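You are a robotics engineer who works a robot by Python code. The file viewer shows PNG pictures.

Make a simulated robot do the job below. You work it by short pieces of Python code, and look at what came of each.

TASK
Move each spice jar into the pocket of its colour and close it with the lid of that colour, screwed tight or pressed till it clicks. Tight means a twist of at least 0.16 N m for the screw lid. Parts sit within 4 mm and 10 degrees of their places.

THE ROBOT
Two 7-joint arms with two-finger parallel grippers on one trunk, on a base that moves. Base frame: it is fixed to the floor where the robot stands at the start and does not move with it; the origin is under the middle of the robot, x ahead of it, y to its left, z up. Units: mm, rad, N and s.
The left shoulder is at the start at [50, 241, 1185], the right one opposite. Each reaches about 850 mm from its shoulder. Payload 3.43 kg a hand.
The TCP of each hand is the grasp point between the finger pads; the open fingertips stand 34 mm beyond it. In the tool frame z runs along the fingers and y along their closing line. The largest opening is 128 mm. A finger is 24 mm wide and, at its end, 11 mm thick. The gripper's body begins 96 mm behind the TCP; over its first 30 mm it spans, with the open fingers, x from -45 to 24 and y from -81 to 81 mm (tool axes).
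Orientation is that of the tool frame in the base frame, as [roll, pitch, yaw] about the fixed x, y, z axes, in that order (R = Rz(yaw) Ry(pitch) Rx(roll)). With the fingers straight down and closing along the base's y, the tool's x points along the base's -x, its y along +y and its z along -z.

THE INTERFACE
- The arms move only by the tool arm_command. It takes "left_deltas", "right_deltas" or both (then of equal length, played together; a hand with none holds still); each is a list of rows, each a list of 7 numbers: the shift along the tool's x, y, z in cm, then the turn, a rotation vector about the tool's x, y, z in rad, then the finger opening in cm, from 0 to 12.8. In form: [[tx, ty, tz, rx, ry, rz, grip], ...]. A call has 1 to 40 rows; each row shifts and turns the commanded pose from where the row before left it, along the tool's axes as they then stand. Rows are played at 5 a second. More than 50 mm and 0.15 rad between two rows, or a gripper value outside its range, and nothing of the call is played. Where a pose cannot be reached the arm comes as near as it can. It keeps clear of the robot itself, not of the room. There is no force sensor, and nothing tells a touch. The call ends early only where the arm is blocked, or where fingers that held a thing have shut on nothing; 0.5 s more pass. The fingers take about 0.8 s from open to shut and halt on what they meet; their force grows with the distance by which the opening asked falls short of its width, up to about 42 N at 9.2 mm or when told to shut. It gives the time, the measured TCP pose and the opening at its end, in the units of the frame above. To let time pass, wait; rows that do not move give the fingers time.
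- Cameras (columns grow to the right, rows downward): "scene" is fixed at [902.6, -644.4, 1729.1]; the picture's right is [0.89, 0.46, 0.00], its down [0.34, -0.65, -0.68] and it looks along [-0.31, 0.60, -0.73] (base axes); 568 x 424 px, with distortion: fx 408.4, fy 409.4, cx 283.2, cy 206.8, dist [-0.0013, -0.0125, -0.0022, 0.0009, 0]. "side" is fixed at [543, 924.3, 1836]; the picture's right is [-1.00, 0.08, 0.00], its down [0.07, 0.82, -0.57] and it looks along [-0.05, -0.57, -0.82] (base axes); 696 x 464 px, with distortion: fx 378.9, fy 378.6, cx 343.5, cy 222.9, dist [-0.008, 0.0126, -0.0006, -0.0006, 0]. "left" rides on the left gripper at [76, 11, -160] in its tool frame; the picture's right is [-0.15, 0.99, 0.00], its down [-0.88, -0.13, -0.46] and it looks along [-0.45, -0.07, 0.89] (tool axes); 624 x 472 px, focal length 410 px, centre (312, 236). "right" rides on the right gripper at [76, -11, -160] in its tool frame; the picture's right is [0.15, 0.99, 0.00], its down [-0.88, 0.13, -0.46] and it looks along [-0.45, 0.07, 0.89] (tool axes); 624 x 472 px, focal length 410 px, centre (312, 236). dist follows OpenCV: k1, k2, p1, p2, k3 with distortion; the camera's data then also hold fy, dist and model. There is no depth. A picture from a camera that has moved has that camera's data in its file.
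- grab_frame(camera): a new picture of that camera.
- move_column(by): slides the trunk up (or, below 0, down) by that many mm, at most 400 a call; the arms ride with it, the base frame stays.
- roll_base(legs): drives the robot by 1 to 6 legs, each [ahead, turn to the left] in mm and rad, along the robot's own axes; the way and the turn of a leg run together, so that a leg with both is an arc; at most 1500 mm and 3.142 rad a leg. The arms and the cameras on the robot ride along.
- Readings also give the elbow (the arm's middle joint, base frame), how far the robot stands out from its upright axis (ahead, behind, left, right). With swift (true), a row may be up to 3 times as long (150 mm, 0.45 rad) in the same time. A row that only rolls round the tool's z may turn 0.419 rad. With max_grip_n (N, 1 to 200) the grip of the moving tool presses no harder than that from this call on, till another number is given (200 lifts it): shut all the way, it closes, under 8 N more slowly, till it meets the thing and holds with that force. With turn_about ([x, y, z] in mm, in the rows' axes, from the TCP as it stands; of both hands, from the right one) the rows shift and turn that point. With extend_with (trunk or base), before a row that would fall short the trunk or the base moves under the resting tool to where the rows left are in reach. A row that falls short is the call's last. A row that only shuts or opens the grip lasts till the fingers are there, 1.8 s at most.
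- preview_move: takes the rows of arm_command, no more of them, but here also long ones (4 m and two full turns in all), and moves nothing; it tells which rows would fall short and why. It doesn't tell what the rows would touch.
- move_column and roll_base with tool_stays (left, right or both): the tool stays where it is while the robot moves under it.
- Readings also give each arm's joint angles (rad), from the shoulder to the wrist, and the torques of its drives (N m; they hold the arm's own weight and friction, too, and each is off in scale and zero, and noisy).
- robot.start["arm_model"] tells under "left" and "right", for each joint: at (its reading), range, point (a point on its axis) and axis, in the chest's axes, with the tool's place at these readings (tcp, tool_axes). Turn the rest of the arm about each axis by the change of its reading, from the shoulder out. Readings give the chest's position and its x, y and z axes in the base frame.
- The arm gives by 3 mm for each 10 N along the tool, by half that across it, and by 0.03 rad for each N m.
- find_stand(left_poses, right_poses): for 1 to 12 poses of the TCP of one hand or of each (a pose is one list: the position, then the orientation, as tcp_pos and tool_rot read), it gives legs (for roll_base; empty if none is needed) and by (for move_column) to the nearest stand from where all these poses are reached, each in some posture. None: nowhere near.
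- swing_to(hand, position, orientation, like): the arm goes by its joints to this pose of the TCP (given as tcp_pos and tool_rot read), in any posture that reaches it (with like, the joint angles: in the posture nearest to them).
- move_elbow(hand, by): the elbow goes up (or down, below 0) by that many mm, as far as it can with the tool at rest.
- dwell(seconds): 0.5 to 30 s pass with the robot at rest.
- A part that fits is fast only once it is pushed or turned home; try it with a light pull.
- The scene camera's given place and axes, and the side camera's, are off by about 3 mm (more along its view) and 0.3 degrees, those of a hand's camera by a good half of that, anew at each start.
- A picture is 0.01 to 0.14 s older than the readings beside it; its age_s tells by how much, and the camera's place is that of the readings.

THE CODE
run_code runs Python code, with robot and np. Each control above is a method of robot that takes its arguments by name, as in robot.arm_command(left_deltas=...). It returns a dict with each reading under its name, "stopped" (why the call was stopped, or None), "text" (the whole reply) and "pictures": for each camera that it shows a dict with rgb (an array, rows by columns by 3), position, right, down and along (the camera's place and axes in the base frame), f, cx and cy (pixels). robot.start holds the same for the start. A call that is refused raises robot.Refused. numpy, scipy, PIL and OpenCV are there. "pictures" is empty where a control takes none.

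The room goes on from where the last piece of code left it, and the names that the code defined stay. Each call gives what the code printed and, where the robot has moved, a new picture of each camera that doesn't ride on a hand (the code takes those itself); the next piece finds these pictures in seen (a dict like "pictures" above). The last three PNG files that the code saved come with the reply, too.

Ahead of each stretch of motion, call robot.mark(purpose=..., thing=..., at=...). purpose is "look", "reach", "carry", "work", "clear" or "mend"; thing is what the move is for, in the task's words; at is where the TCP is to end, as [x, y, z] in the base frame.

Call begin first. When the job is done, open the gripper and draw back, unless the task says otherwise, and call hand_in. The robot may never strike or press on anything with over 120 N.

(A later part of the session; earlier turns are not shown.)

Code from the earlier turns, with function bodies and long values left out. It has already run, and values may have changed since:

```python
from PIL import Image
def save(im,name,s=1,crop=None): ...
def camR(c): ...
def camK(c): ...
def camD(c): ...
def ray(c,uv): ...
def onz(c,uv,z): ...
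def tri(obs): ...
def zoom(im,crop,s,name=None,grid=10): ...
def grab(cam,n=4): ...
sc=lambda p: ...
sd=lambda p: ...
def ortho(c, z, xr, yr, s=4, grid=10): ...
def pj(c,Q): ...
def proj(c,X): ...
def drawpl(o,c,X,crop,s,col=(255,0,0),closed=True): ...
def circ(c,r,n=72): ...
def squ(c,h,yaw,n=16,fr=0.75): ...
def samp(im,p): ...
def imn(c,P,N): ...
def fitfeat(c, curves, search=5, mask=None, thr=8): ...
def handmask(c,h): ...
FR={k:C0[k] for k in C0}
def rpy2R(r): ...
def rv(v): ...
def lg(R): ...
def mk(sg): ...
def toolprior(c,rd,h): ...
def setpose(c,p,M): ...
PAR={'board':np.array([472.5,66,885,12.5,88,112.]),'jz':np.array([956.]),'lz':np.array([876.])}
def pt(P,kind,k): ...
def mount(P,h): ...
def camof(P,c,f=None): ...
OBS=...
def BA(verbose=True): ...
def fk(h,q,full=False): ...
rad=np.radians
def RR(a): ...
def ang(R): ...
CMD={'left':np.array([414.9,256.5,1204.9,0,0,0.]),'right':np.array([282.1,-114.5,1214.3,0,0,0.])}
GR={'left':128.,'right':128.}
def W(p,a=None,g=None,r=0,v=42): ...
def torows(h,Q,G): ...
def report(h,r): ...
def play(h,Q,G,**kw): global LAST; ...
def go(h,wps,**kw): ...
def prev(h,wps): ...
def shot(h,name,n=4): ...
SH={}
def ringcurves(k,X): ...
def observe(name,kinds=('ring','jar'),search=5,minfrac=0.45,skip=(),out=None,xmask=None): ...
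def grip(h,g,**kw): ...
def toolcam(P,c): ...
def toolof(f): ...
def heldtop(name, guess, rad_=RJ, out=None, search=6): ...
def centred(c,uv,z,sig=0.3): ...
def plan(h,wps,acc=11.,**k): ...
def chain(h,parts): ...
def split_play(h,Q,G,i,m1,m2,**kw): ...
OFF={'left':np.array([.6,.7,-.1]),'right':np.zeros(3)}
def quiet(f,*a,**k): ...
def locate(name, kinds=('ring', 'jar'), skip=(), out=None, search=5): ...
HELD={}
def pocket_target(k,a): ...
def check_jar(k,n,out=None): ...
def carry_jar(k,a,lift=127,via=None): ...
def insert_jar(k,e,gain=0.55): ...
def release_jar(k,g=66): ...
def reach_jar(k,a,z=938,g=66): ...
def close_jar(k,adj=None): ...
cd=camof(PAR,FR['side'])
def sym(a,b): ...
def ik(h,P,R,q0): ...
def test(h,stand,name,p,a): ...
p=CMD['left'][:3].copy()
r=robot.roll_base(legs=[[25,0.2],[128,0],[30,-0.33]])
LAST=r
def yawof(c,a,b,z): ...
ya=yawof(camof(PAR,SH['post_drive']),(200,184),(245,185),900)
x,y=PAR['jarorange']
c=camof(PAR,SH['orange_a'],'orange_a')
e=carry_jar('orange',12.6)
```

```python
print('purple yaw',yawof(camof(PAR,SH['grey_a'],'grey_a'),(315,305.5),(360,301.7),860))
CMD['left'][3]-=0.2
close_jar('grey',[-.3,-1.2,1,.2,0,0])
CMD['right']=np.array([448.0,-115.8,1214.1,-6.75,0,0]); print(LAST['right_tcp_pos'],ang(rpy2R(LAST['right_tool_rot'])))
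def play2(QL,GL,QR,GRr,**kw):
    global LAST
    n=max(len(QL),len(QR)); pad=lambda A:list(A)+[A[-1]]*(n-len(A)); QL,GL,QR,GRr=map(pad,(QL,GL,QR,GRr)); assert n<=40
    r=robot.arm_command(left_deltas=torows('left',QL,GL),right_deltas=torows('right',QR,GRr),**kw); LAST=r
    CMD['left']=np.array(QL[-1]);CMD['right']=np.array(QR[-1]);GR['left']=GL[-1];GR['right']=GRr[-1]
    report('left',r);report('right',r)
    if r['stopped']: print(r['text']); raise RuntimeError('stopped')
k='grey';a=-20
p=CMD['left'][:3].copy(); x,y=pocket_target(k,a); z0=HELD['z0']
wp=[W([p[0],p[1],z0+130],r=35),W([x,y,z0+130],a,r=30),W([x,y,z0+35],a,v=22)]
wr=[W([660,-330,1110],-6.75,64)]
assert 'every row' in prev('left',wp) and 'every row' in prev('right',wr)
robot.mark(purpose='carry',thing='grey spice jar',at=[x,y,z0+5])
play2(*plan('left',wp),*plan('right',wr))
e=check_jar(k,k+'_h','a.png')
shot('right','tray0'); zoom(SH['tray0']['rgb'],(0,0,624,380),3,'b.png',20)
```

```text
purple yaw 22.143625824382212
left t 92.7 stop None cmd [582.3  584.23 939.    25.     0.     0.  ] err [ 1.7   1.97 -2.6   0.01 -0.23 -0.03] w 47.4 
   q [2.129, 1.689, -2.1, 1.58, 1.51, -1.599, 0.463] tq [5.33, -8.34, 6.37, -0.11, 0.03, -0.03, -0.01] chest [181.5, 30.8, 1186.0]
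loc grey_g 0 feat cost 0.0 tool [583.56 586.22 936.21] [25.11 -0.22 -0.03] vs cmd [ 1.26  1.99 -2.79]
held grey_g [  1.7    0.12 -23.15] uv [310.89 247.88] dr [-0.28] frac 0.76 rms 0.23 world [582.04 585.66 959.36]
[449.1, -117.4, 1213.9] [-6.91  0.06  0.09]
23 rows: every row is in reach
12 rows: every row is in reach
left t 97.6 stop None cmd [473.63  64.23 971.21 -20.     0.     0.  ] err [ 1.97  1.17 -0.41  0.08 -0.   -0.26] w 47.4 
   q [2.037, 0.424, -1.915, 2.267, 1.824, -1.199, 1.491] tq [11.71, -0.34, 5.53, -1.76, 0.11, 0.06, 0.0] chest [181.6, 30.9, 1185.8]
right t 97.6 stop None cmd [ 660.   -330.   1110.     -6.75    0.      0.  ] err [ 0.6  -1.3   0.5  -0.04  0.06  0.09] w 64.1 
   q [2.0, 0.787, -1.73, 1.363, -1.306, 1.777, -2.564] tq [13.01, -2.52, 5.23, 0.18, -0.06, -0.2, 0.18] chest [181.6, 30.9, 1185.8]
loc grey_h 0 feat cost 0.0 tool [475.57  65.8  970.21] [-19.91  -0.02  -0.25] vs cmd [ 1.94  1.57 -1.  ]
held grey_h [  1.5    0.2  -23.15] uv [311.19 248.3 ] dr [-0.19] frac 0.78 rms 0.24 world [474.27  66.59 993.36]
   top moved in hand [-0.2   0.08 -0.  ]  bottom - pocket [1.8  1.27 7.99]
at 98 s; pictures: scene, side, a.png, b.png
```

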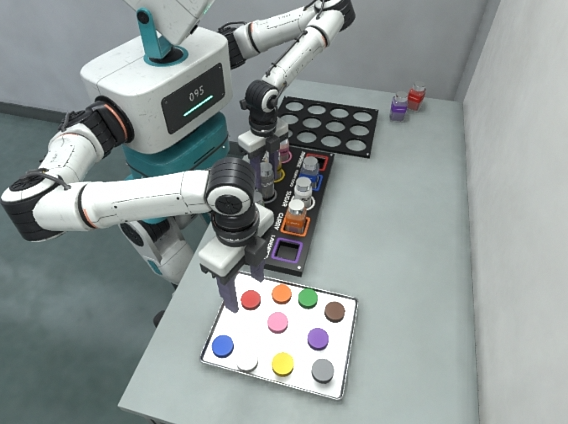

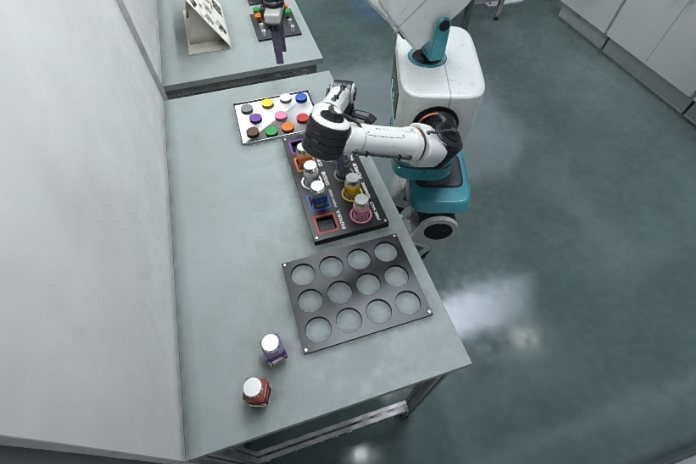

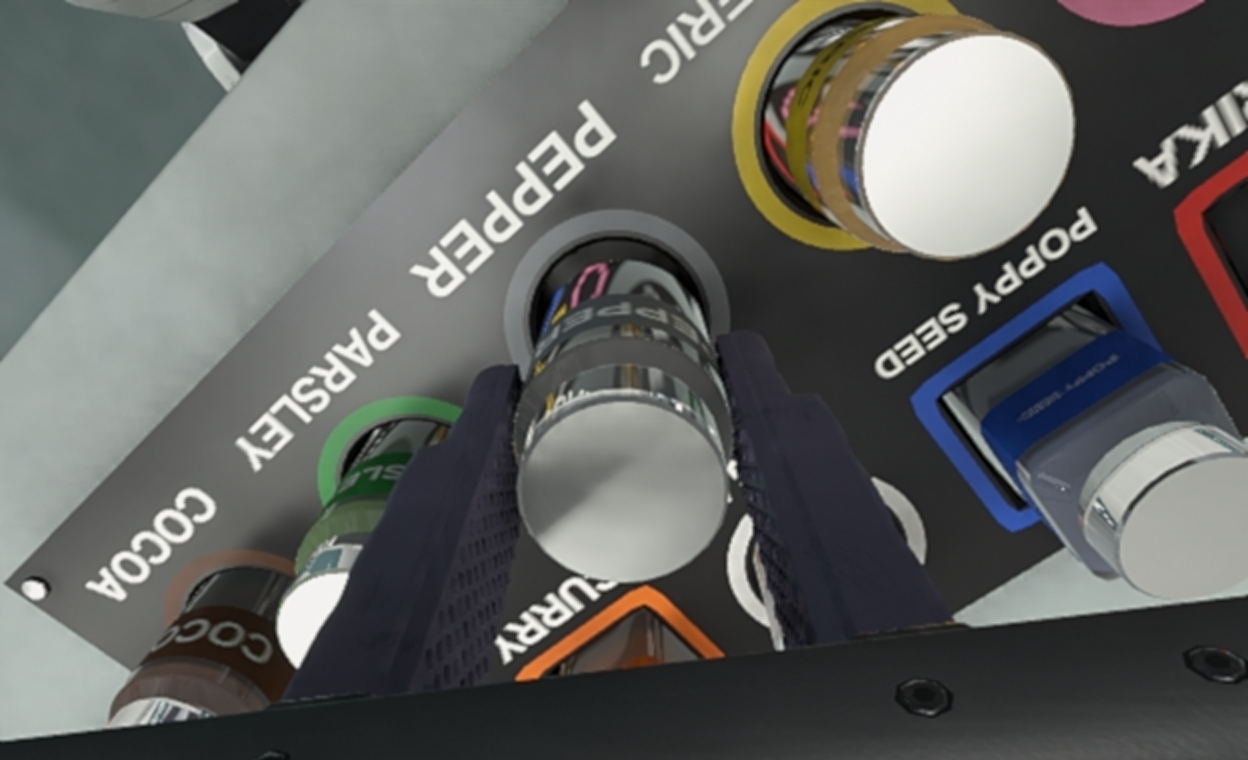

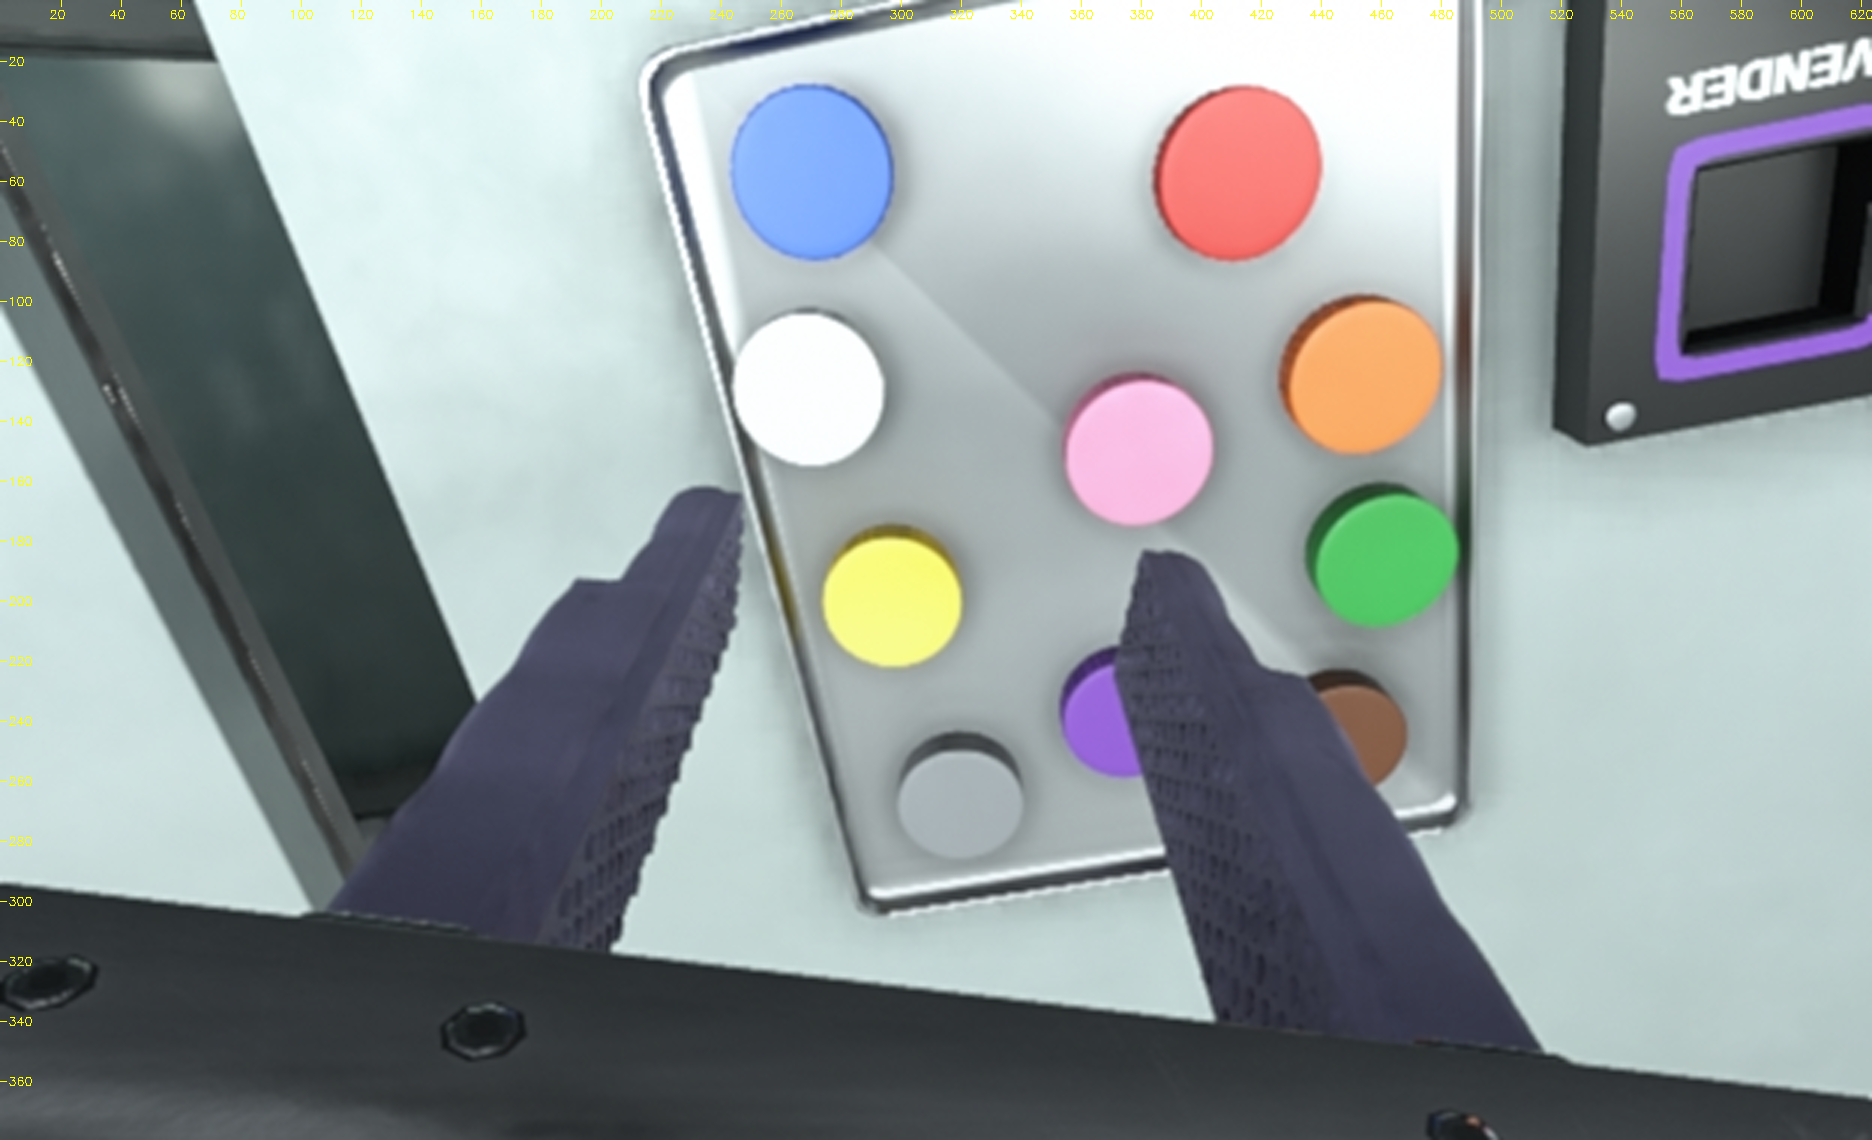

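```python
insert_jar('grey',e,0.75); release_jar('grey',63)
OFF['left']=np.array([.8,1,0])
reach_jar('purple',22.5,z=939,g=72)
c=camof(PAR,SH['purple_a'],'purple_a'); x,y=PAR['jarpurple']
Image.fromarray(ortho(c,925,(x-50,x+50),(y-50,y+50),8)).save('a.png')
```

```text
left t 98.7 stop None cmd [472.27  63.27 940.51 -20.     0.     0.  ] err [ 2.03  2.73  2.19  0.08  0.11 -0.26] w 47.4 
   q [1.983, 0.4, -1.97, 2.278, 1.726, -1.155, 1.538] tq [10.7, -0.12, 4.16, -0.68, 0.24, 0.0, 0.03] chest [181.5, 30.8, 1185.9]
loc grey_i 0 feat cost 0.0 tool [473.14  65.88 942.29] [-19.96   0.1   -0.19] vs cmd [0.86 2.61 1.78]
held grey_i [  1.51   0.18 -23.15] uv [311.13 248.29] dr [-0.18] frac 0.78 rms 0.21 world [471.77  66.65 965.43]
   top moved in hand [-0.19  0.06  0.  ]  bottom - pocket [ -0.45   1.37 -19.94]
left t 99.5 stop None cmd [472.27  63.27 940.51 -20.     0.     0.  ] err [ 1.43  2.73  0.39  0.08 -0.   -0.26] w 63.2 
   q [1.979, 0.4, -1.974, 2.281, 1.719, -1.152, 1.541] tq [10.65, -0.48, 5.01, -1.31, 0.05, 0.02, -0.01] chest [181.5, 30.9, 1185.7]
loc grey_r 0 feat cost 0.0 tool [472.89  67.24 939.71] [-19.94  -0.01  -0.2 ] vs cmd [ 0.62  3.97 -0.8 ]
held grey_r [ -1.06  -1.07 -23.14] uv [308.9 254.5] dr [0.06] frac 0.76 rms 0.19 world [473.55  65.94 962.86]
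24 rows: every row is in reach
left t 104.7 stop None cmd [690.78 637.44 939.    22.5    0.     0.  ] err [ 0.52 -0.44 -2.4  -0.12 -0.   -0.15] w 72.2 
   q [1.815, 1.227, -2.039, 0.853, 1.791, -1.449, 0.103] tq [10.65, -4.51, 4.81, -1.84, 0.1, 0.04, -0.05] chest [181.6, 30.9, 1185.4]
loc purple_a 1 feat cost 2.3 tool [691.13 637.83 936.66] [22.44 -0.01 -0.1 ] vs cmd [ 0.34  0.39 -2.34]
at 105 s; pictures: scene, side, b.png, a.png
```

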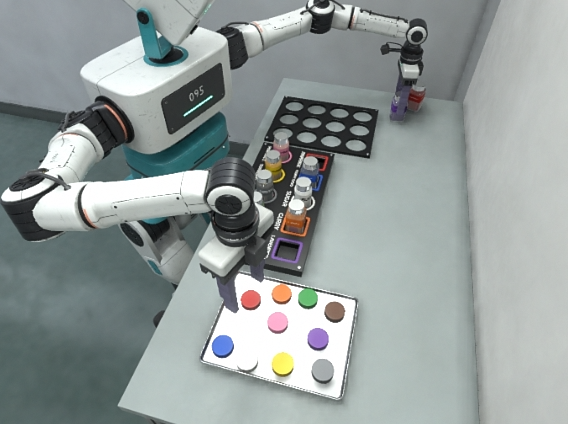

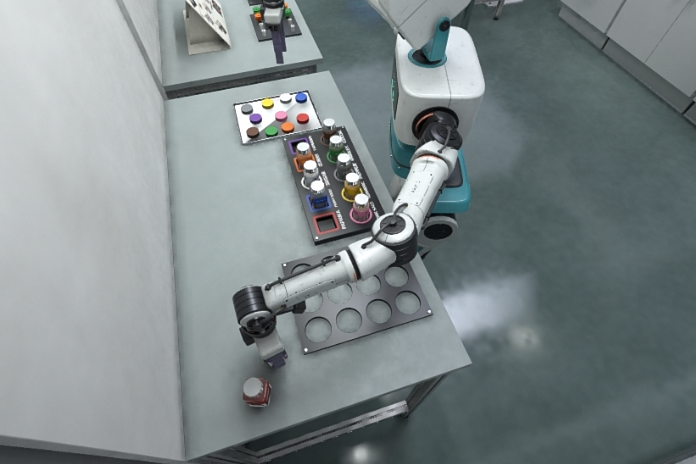

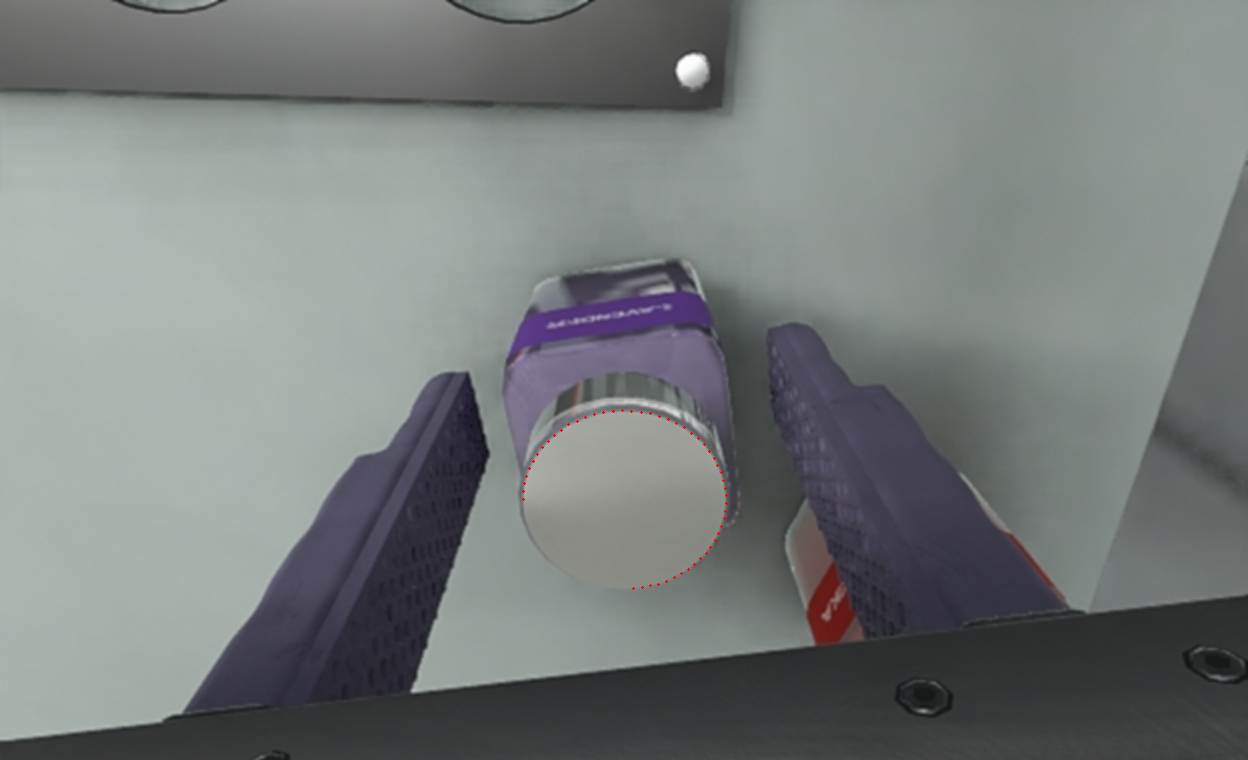

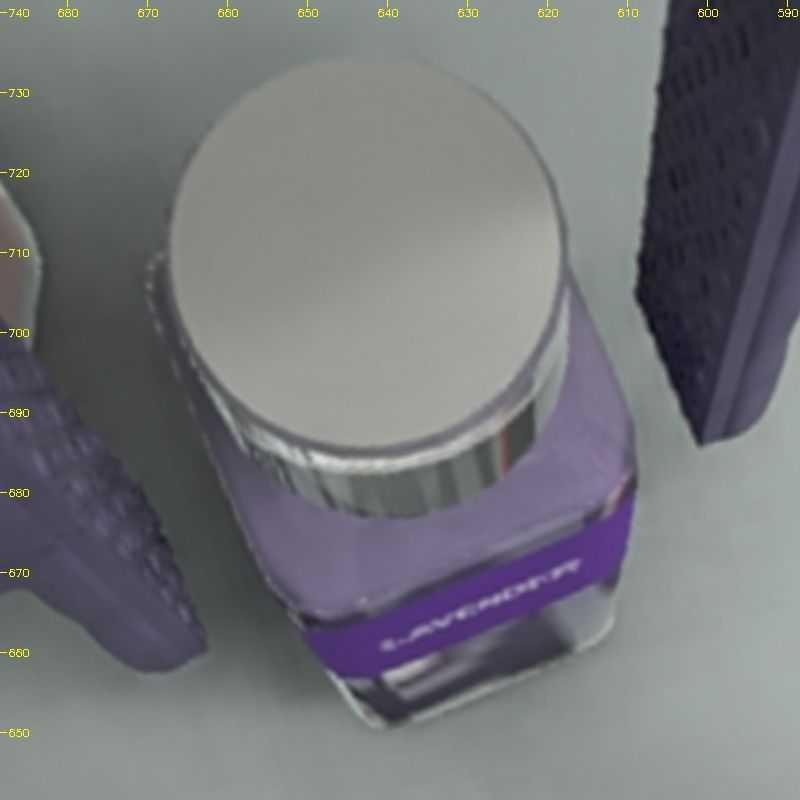

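```python
print('red face',yawof(c,(417.5,282.5),(404,306),900))
close_jar('purple'); OFF['left']=np.array([0,.5,0]); e=carry_jar('purple',12.7,lift=129)
insert_jar('purple',e); release_jar('purple',66)
x,y=PAR['jarred']; cd=camof(PAR,FR['side']); cd['rgb']=grab('side',8)['rgb']
Image.fromarray(ortho(cd,925,(x-50,x+50),(y-50,y+50),8)).save('b.png')
p=CMD['left'][:3].copy()
wp=[W([p[0],p[1],1050],r=40),W([x-8,y-45,1035],(80,28),74,r=30),W([x-4,y-22,1000],(80,28),v=26)]
prev('left',wp)
```

```text
red face -96.02350845195149
left t 106.3 stop None cmd [690.78 637.44 939.    22.5    0.     0.  ] err [ 0.52 -0.34 -2.3  -0.12 -0.   -0.03] w 47.5 
   q [1.815, 1.227, -2.039, 0.853, 1.791, -1.449, 0.103] tq [10.46, -4.34, 4.68, -1.57, 0.07, -0.01, -0.01] chest [181.5, 30.9, 1185.4]
loc purple_g 0 feat cost 0.0 tool [690.99 637.22 936.6 ] [22.44 -0.01 -0.03] vs cmd [ 0.21 -0.22 -2.4 ]
held purple_g [ -0.2    0.09 -22.77] uv [311.56 251.7 ] dr [-0.23] frac 0.78 rms 0.23 world [691.14 637.39 959.36]
27 rows: every row is in reach
left t 112.2 stop None cmd [619.81 -83.35 970.6   12.7    0.     0.  ] err [ 2.69  3.65  0.   -0.    0.17  0.21] w 47.5 
   q [1.887, -0.026, -1.915, 1.347, 1.965, -1.319, 1.607] tq [15.98, 0.98, 5.93, -3.15, 0.14, 0.04, -0.06] chest [181.6, 30.9, 1185.6]
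loc purple_h 0 feat cost 0.0 tool [622.43 -79.89 970.07] [12.76  0.13  0.22] vs cmd [ 2.62  3.46 -0.53]
held purple_h [ -0.3    0.15 -22.77] uv [311.75 251.9 ] dr [-0.24] frac 0.83 rms 0.23 world [622.65 -79.77 992.84]
   top moved in hand [-0.1   0.06  0.  ]  bottom - pocket [2.73 3.28 7.46]
Traceback (most recent call last):
  File "code28", line 4, in <module>
    insert_jar('purple',e); release_jar('purple',66)
    ~~~~~~~~~~^^^^^^^^^^^^
  File "code17", line 3, in insert_jar
    assert np.hypot(*e[:2])<2.6
           ^^^^^^^^^^^^^^^^^^^^
AssertionError
at 112 s; pictures: scene, side, a.png
```

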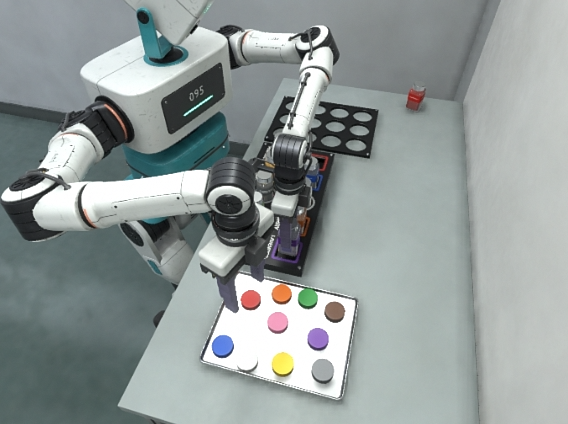

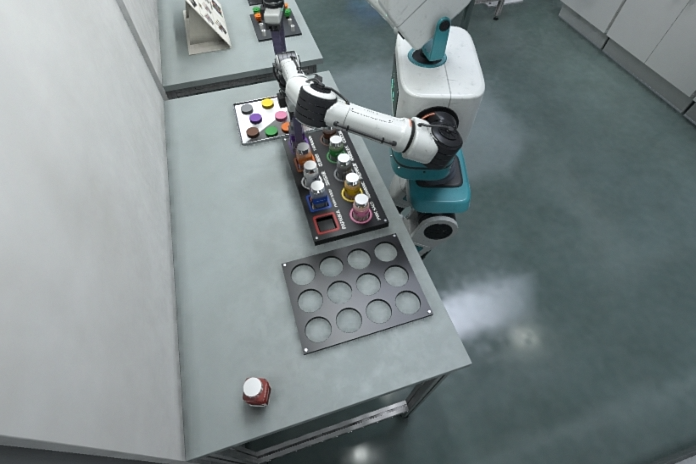

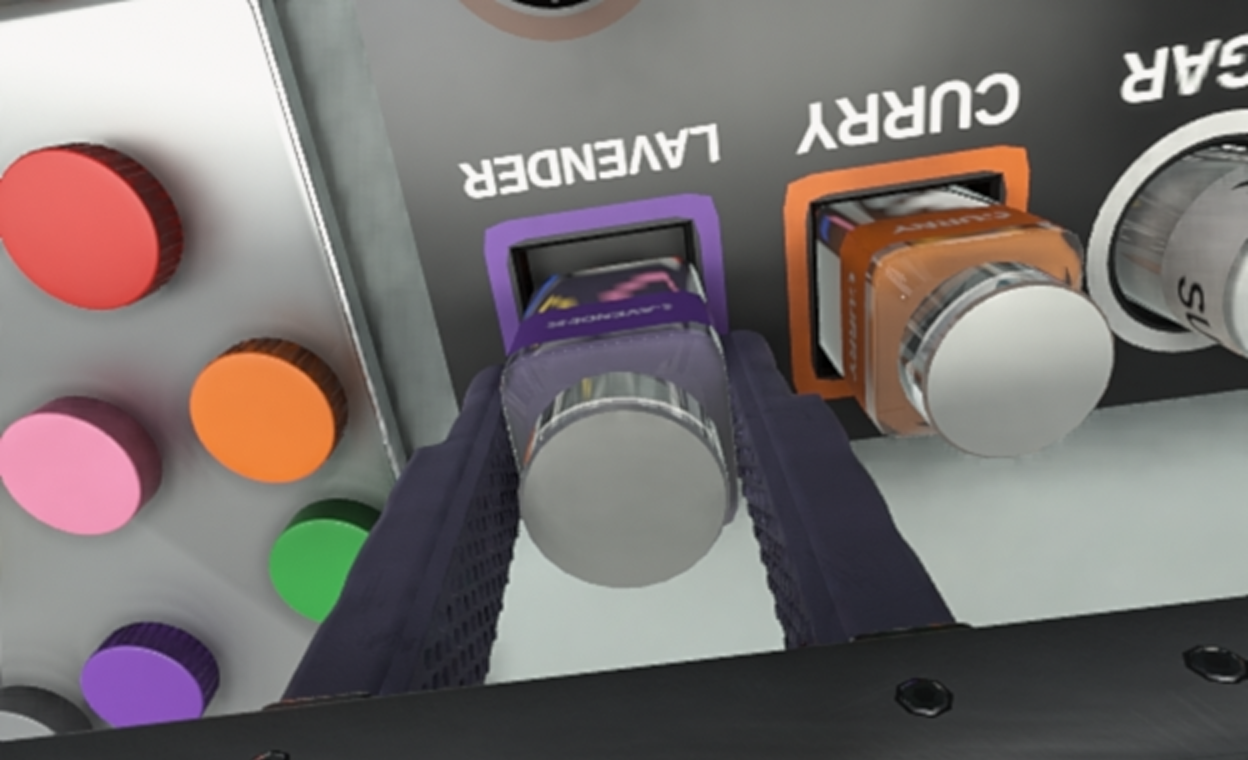

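```python
p=CMD['left'][:3]-0.7*np.r_[e[:2],0]+[0,0,-3.5]
go('left',[W(p,v=5)]); e=check_jar('purple','purple_h2')
insert_jar('purple',e,0.7); release_jar('purple',66)
x,y=PAR['jarred']; cd=camof(PAR,FR['side']); cd['rgb']=grab('side',8)['rgb']
Image.fromarray(ortho(cd,925,(x-50,x+50),(y-50,y+50),8)).save('b.png')
p=CMD['left'][:3].copy()
wp=[W([p[0],p[1],1050],r=40),W([x-8,y-45,1035],(82,28),74,r=30),W([x-4,y-22,1000],(82,28),v=26)]
prev('left',wp)
```

```text
left t 113.0 stop None cmd [617.9  -85.64 967.1   12.7    0.     0.  ] err [ 3.6   1.44 -1.1  -0.    0.17  0.21] w 47.5 
   q [1.878, -0.038, -1.916, 1.342, 1.96, -1.314, 1.614] tq [15.27, 2.0, 5.96, -2.65, -0.02, 0.1, 0.03] chest [181.7, 30.8, 1185.6]
loc purple_h2 0 feat cost 0.0 tool [620.55 -83.8  966.03] [12.76  0.15  0.21] vs cmd [ 2.65  1.84 -1.07]
held purple_h2 [ -0.3    0.14 -22.77] uv [311.72 251.9 ] dr [-0.24] frac 0.85 rms 0.24 world [620.77 -83.69 988.8 ]
   top moved in hand [-0.09  0.05  0.  ]  bottom - pocket [ 0.88 -0.64  3.43]
left t 114.1 stop None cmd [617.28 -85.19 940.9   12.7    0.     0.  ] err [ 2.02  1.59  1.6  -0.    0.17  0.09] w 47.5 
   q [1.834, -0.044, -1.939, 1.349, 1.923, -1.276, 1.63] tq [12.65, 0.57, 5.2, -2.45, 0.08, 0.31, -0.06] chest [181.2, 31.1, 1185.7]
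loc purple_i 0 feat cost 0.0 tool [618.68 -83.59 941.69] [12.7   0.15  0.09] vs cmd [1.4  1.6  0.79]
held purple_i [ -0.32   0.14 -22.77] uv [311.72 251.94] dr [-0.22] frac 0.81 rms 0.22 world [618.91 -83.44 964.45]
   top moved in hand [-0.11  0.04  0.  ]  bottom - pocket [ -0.96  -0.58 -20.92]
left t 115.0 stop None cmd [617.28 -85.19 940.9   12.7    0.     0.  ] err [ 1.92  0.29 -2.3  -0.12  0.06  0.09] w 65.5 
   q [1.831, -0.045, -1.943, 1.349, 1.92, -1.272, 1.63] tq [15.18, 0.68, 5.44, -2.14, 0.04, 0.07, 0.03] chest [181.4, 30.9, 1185.5]
loc purple_r 0 feat cost 0.0 tool [618.06 -84.17 938.65] [12.64  0.02  0.1 ] vs cmd [ 0.78  1.02 -2.24]
held purple_r [ -2.35   0.32 -22.77] uv [312.95 256.41] dr [0.17] frac 0.79 rms 0.2 world [620.29 -83.39 961.42]
26 rows: every row is in reach
at 115 s; pictures: scene, side, b.png
```

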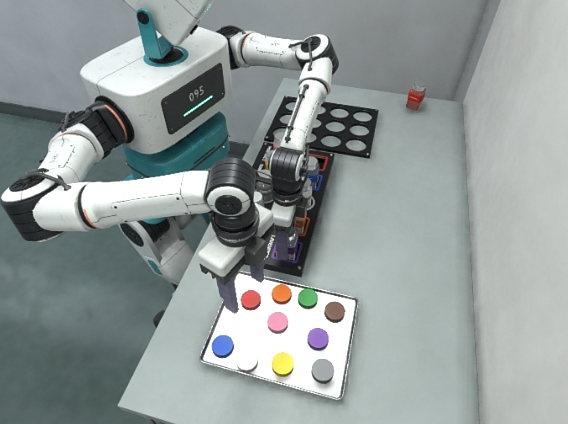

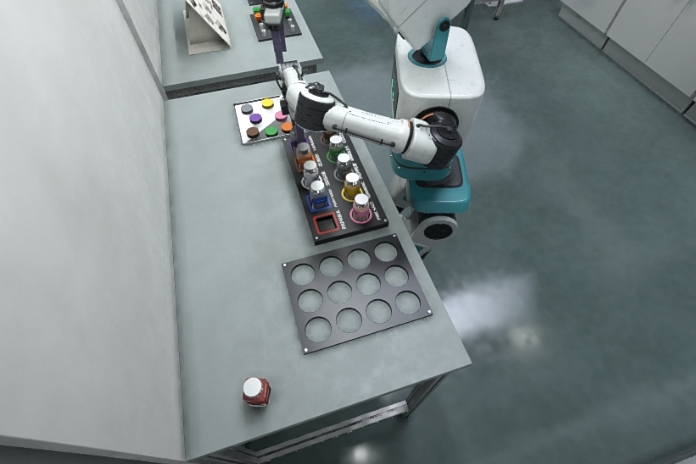

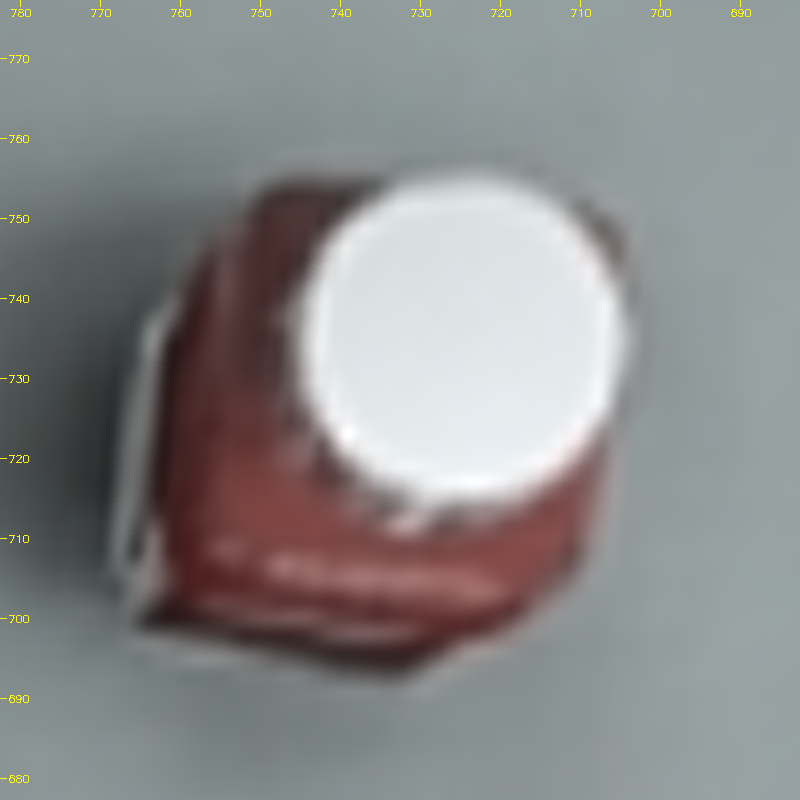

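```python
def redgrasp(az,back=0,xy=None):
    xy=PAR['jarred'] if xy is None else xy
    d=np.array([np.cos(rad(az)),np.sin(rad(az)),0]); return np.r_[xy,933]-6*d-back*RR([az,28,0])[:,2]
robot.mark(purpose='reach',thing='red spice jar',at=list(redgrasp(81.5)))
wp=[W([p[0],p[1],1050],r=40),W(redgrasp(81.5,125),(81.5,28),74,r=40),W(redgrasp(81.5,75),(81.5,28),v=26)]
assert 'every row' in prev('left',wp)
go('left',wp); shot('left','red_a0'); locate('red_a0',out='b.png')
c=camof(PAR,SH['red_a0'],'red_a0'); pp,R=toolof('red_a0'); heldtop('red_a0',R.T@(np.r_[x,y,PAR['jz']]-pp))
Image.fromarray(ortho(c,915,(x-50,x+50),(y-50,y+50),8)).save('a.png')
```

```text
26 rows: every row is in reach
left t 120.5 stop None cmd [721.18 691.84 999.22  81.5   28.     0.  ] err [ 0.42  1.46 -0.62  0.01 -0.27 -0.15] w 73.7 
   q [1.988, 1.215, -2.138, 1.04, 1.304, -1.386, 1.382] tq [11.48, -5.97, 5.32, -1.43, -0.48, 0.17, 0.02] chest [181.4, 30.9, 1185.5]
loc red_a0 1 feat cost 7.2 tool [720.07 693.51 998.39] [81.52 27.73 -0.04] vs cmd [-1.12  1.67 -0.83]
held red_a0 [-14.86  -1.76  51.9 ] uv [311.92 209.59] dr [0.56] frac 0.61 rms 0.3 world [727.35 730.14 959.36]
at 121 s; pictures: scene, side, b.png, a.png
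```

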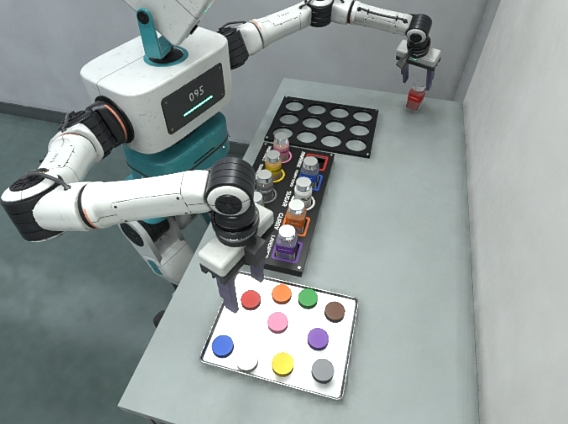

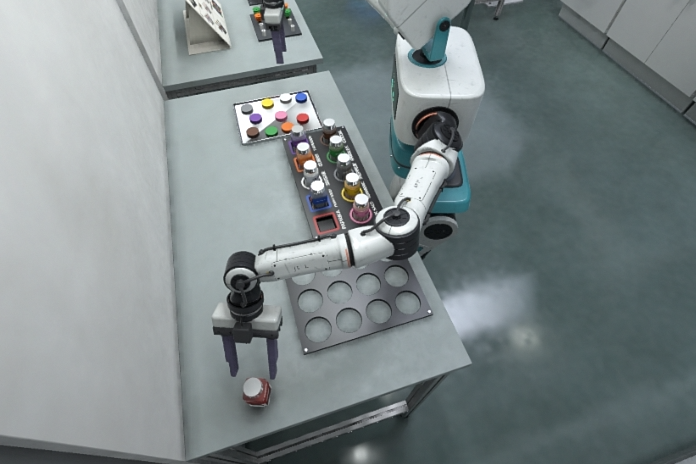

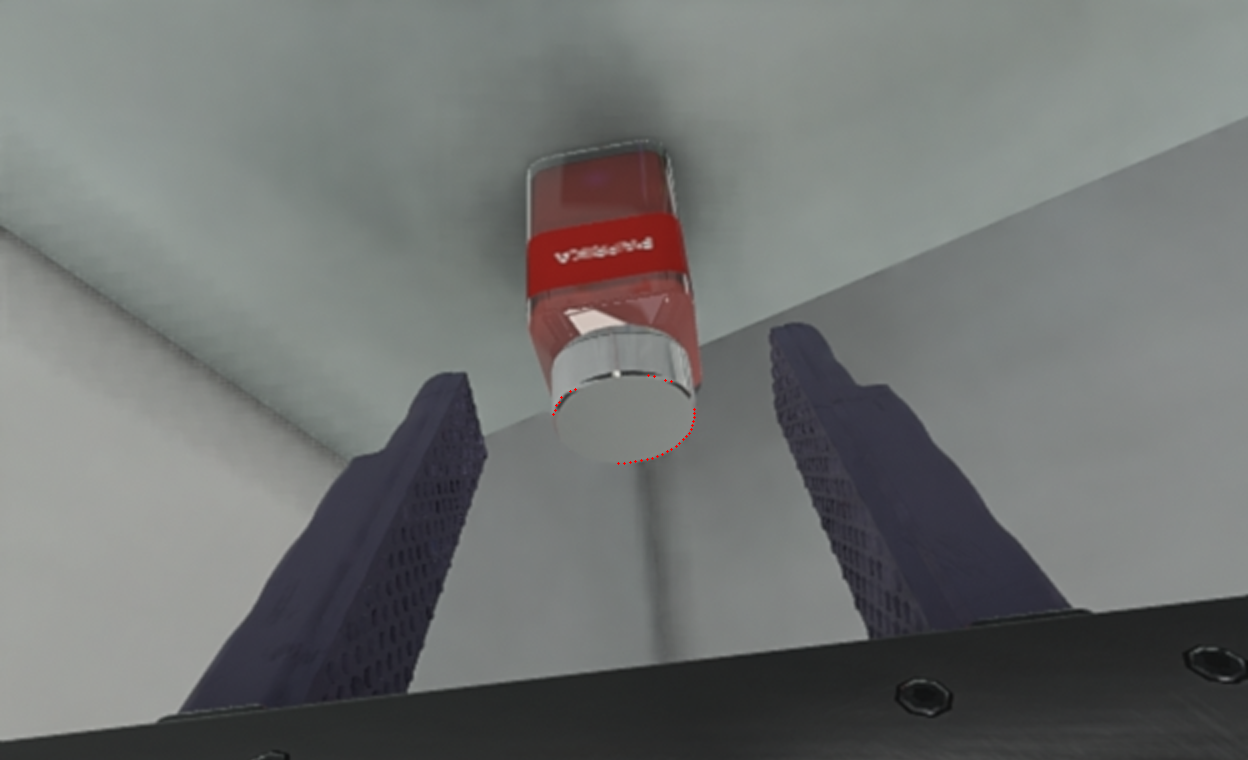

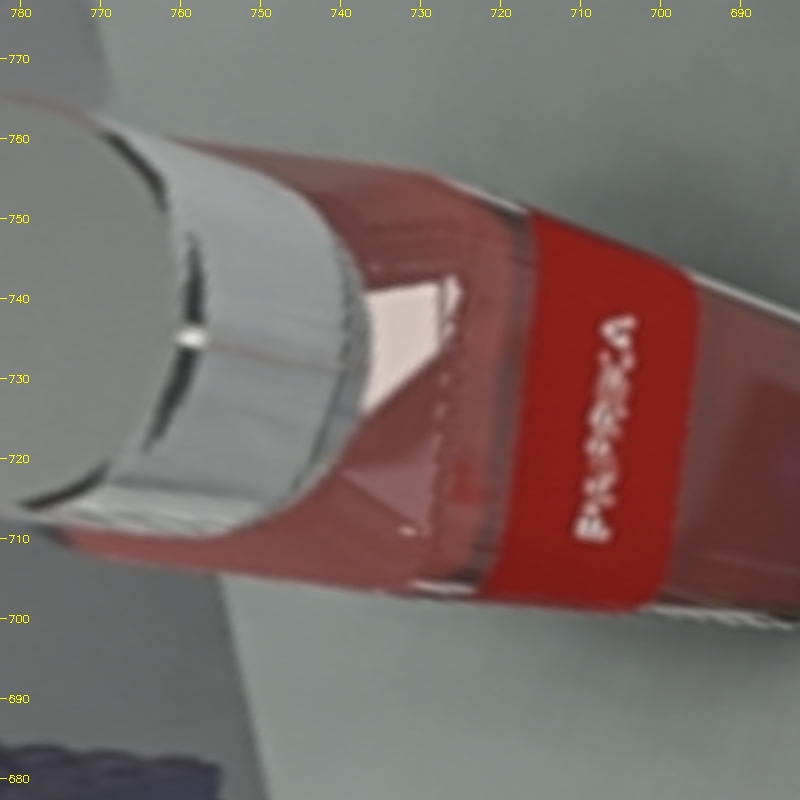

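```python
PAR['jarred']=np.array([727.5,730.8]); OBS[:]=[o for o in OBS if o['f']!='red_a0']
go('left',[W(redgrasp(83.4,35)-[-.3,1.5,0],(83.4,28),v=26,r=10),W(redgrasp(83.4)-[-.3,1.5,0],(83.4,28),v=20)])
close_jar('red'); heldtop('red_g',HELD['top'],out='a.png')
zoom(SH['red_g']['rgb'],(160,40,470,330),4,'b.png',20)
a=(-77.4,28); p=CMD['left'][:3].copy(); x,y=pocket_target('red',a); z0=HELD['z0']
wp=[W([p[0],p[1]-10,z0+95],r=35),W([x,y,z0+95],a,r=30),W([x,y,z0+35],a,v=22)]
prev('left',wp); Q,G=plan('left',wp); print(Q)
```

```text
left t 122.1 stop None cmd [727.11 723.34 933.    83.4   28.     0.  ] err [ 2.19 -0.44 -1.5   0.17 -0.1   0.15] w 73.7 
   q [1.738, 1.126, -2.107, 0.792, 1.414, -1.203, 1.33] tq [11.41, -3.21, 4.14, -2.53, -0.3, 0.15, -0.06] chest [181.6, 30.8, 1185.5]
left t 123.6 stop None cmd [727.11 723.34 933.    83.4   28.     0.  ] err [ 2.19 -0.34 -1.3   0.29 -0.21  0.15] w 48.0 
   q [1.738, 1.127, -2.107, 0.792, 1.414, -1.201, 1.332] tq [11.65, -2.97, 3.95, -2.46, -0.38, 0.1, -0.02] chest [181.5, 30.9, 1185.5]
loc red_g 0 feat cost 0.0 tool [728.69 724.16 931.74] [83.66 27.81  0.11] vs cmd [ 1.58  0.82 -1.26]
held red_g [-17.04  -0.08 -22.24] uv [317.26 287.07] dr [-0.18] frac 0.43 rms 0.29 world [729.33 728.81 959.36]
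held red_g [-15.46   0.43 -23.08] uv [318.01 284.84] dr [0.06] frac 0.51 rms 0.18 world [728.62 727.09 959.36]
28 rows: every row is in reach
[[ 727.11  722.56  940.32   83.4    28.      0.  ]
 [ 727.11  720.64  958.34   83.4    28.      0.  ]
 [ 727.11  717.57  987.06   83.4    28.      0.  ]
 [ 722.82  703.6  1020.24   79.65   28.      0.  ]
 [ 714.05  681.59 1026.73   72.     28.      0.  ]
 [ 705.28  660.27 1026.74   64.35   28.      0.  ]
 [ 696.51  638.95 1026.74   56.7    28.      0.  ]
 [ 687.74  617.63 1026.74   49.05   28.      0.  ]
 [ 678.97  596.31 1026.74   41.4    28.      0.  ]
 [ 670.2   574.99 1026.74   33.75   28.      0.  ]
 [ 661.43  553.68 1026.74   26.1    28.      0.  ]
 [ 652.66  532.36 1026.74   18.44   28.      0.  ]
 [ 643.9   511.04 1026.74   10.79   28.      0.  ]
 [ 635.13  489.72 1026.74    3.14   28.      0.  ]
 [ 626.36  468.4  1026.74   -4.51   28.      0.  ]
 [ 617.59  447.08 1026.74  -12.16   28.      0.  ]
 [ 608.82  425.77 1026.74  -19.81   28.      0.  ]
 [ 600.05  404.45 1026.74  -27.46   28.      0.  ]
 [ 591.28  383.13 1026.74  -35.11   28.      0.  ]
 [ 582.51  361.81 1026.74  -42.77   28.      0.  ]
 [ 573.74  340.49 1026.74  -50.42   28.      0.  ]
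 [ 564.97  319.17 1026.74  -58.07   28.      0.  ]
 [ 556.26  298.   1026.74  -65.67   28.      0.  ]
 [ 549.07  280.52 1024.72  -71.94   28.      0.  ]
 [ 544.08  268.38 1013.37  -76.3    28.      0.  ]
 [ 542.82  265.31  992.08  -77.4    28.      0.  ]
 [ 542.82  265.31  974.1   -77.4    28.      0.  ]
 [ 542.82  265.31  966.74  -77.4    28.      0.  ]]
at 124 s; pictures: scene, side, a.png, b.png
```

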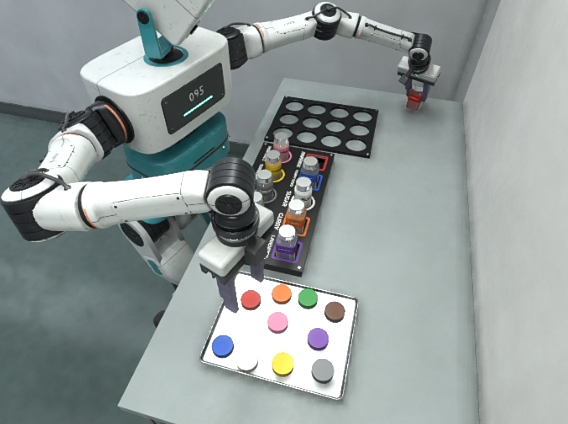

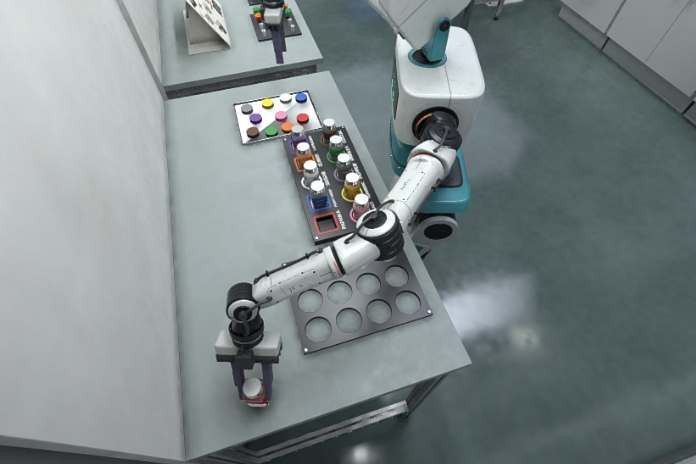

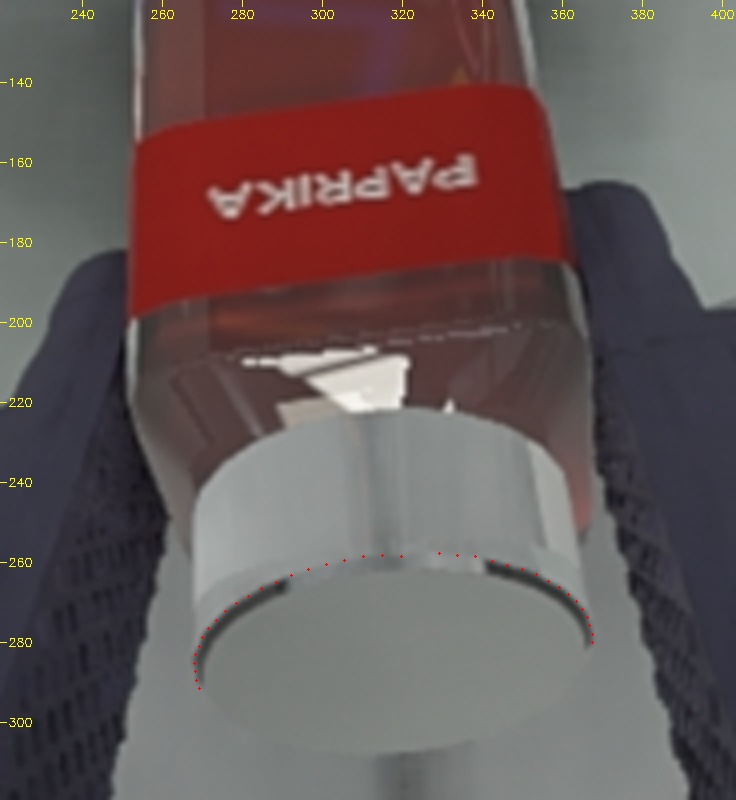

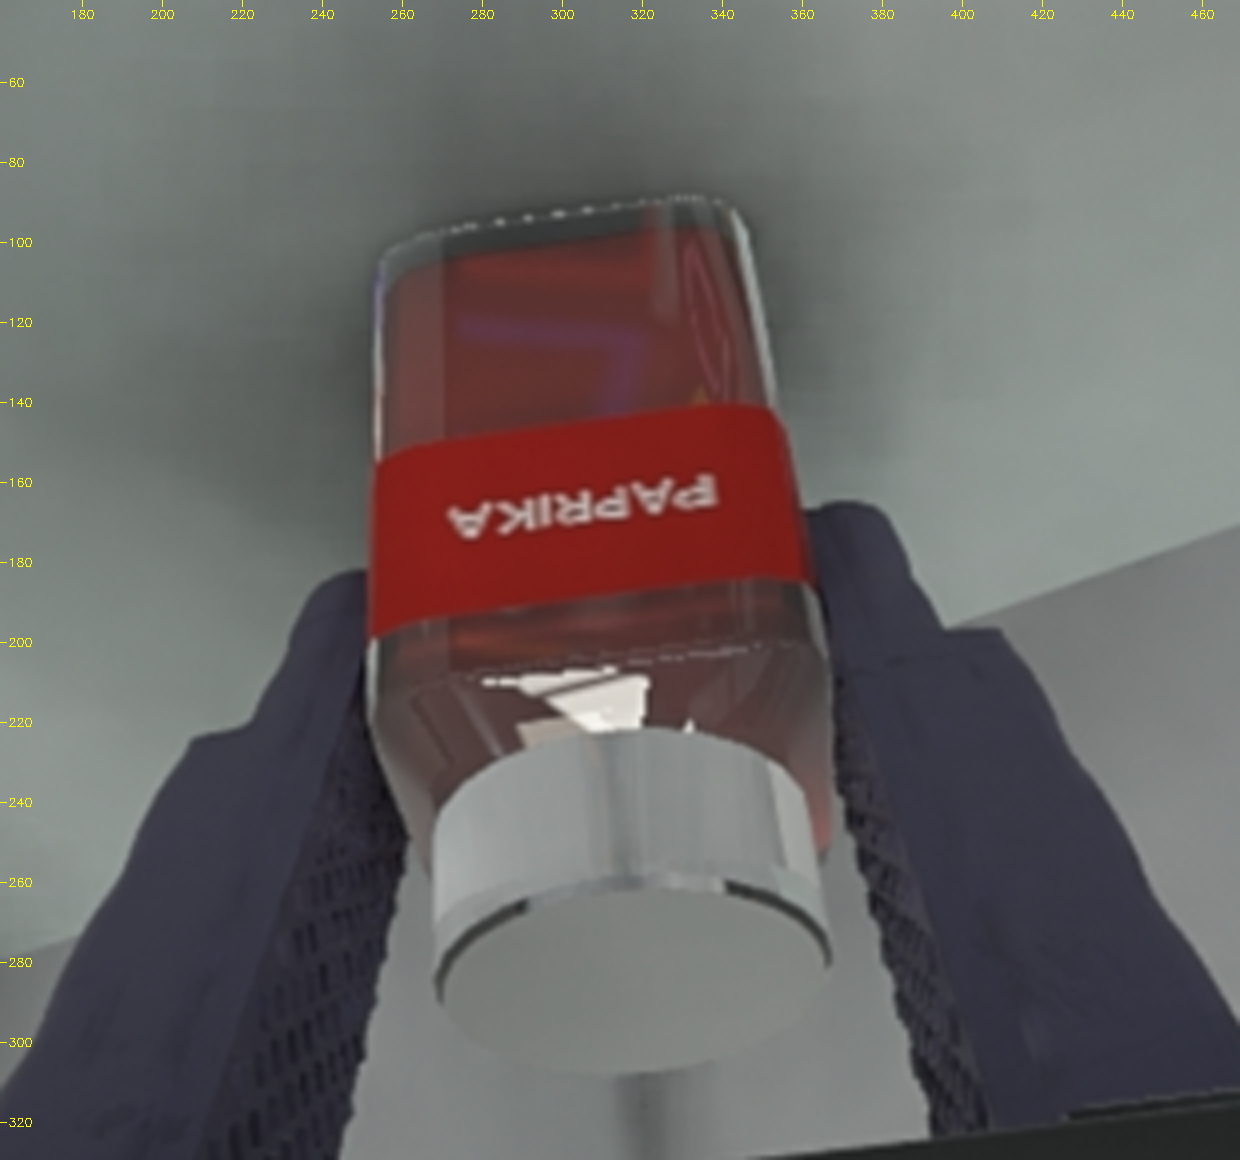

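```python
c=camof(PAR,SH['red_g'],'red_g'); pp,R=toolof('red_g')
cd=camof(PAR,FR['side']); cd['rgb']=grab('side',8)['rgb']; X0=np.array([729,732,958.])
r=fitfeat(cd,[circ(X0,20)+(0,)],2); uvs=proj(cd,X0)[0]+r['s']; print(r['frac'],r['dr'])
print(tri([(cd,uvs),(c,np.array([318,286.7]))]))
d=np.array([np.cos(rad(83.66)),np.sin(rad(83.66)),0])
for z in (958,959.4): A=onz(c,[(316,262),(319,307.5)],z); print(z,A.mean(0),np.linalg.norm(A[0]-A[1]))
for z in (858,860): print(z,onz(c,(298,92.6),z)[0]+24*d)
c0=camof(PAR,SH['red_a0'])
for z in (858,860): print(z,onz(c0,(298,73.5),z)[0]+24*d)
print(PAR['jz'],PAR['board'],PAR['camleft'])
```

```text
0.9027777777777778 [-0.35]
(array([729.2 , 732.26, 957.29]), [array([-0.22, -0.01]), array([ 1.05, -0.38])])
958 [729.62 731.24 958.  ] 39.108359429698744
959.4 [729.14 728.66 959.4 ] 38.4242220423338
858 [729.27 733.49 858.  ]
860 [729.   732.09 860.  ]
858 [727.27 733.77 858.  ]
860 [726.97 732.5  860.  ]
[959.36] [472.44  64.84 886.37  12.53  88.   112.04] [ 0.37 -0.05 -0.38 -0.72 -2.47 -0.67]
at 124 s; pictures: none, as the robot has not moved
```

```python
HELD['bot']=R.T@(np.array([729.2,731.9,860.4])-pp); HELD['top']=R.T@(np.array([729.2,731.9,957.6])-pp)
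OFF['left']=np.array([1.3,1,0])
a=(-77.4,28); p=CMD['left'][:3].copy(); x,y=pocket_target('red',a); z0=HELD['z0']
wp=[W([p[0],p[1]-8,z0+80],r=30),W([x,y+12,z0+80],a,r=25),W([x,y,z0+36],a,v=20)]
assert 'every row' in prev('left',wp)
robot.mark(purpose='carry',thing='red spice jar',at=[x,y,z0+5])
go('left',wp); shot('left','red_h'); locate('red_h',skip=[('ring','red')]); pp,R=toolof('red_h')
e=pp+R@HELD['bot']-pt(PAR,'ring','red'); print(e)
c=camof(PAR,SH['red_h'],'red_h'); cr=(160,20,470,330); o=zoom(c['rgb'],cr,4,grid=20)
X=pt(PAR,'ring','red')
for h_ in (35,28): drawpl(o,c,squ(X,h_,rad(12.53),2,1)[0],cr,4,(0,255,0))
drawpl(o,c,squ(pp+R@HELD['bot'],24,rad(ang(R)[0]),2,1)[0],cr,4,(0,255,255))
Image.fromarray(o).save('a.png')
```

```text
28 rows: every row is in reach
left t 129.6 stop None cmd [540.4  267.69 967.74 -77.4   28.     0.  ] err [ 1.2  -0.99 -1.94  0.3  -0.04  0.03] w 47.9 
   q [2.059, 1.662, -2.077, 2.316, 1.801, -1.18, -0.616] tq [6.3, -4.37, 6.36, -0.26, 0.47, 0.54, 0.01] chest [181.7, 30.9, 1185.6]
loc red_h 0 feat cost 0.0 tool [540.82 267.54 965.87] [-77.13  27.91  -0.02] vs cmd [ 0.43 -0.15 -1.87]
[-0.88 -1.04  8.17]
at 130 s; pictures: scene, side, a.png
```

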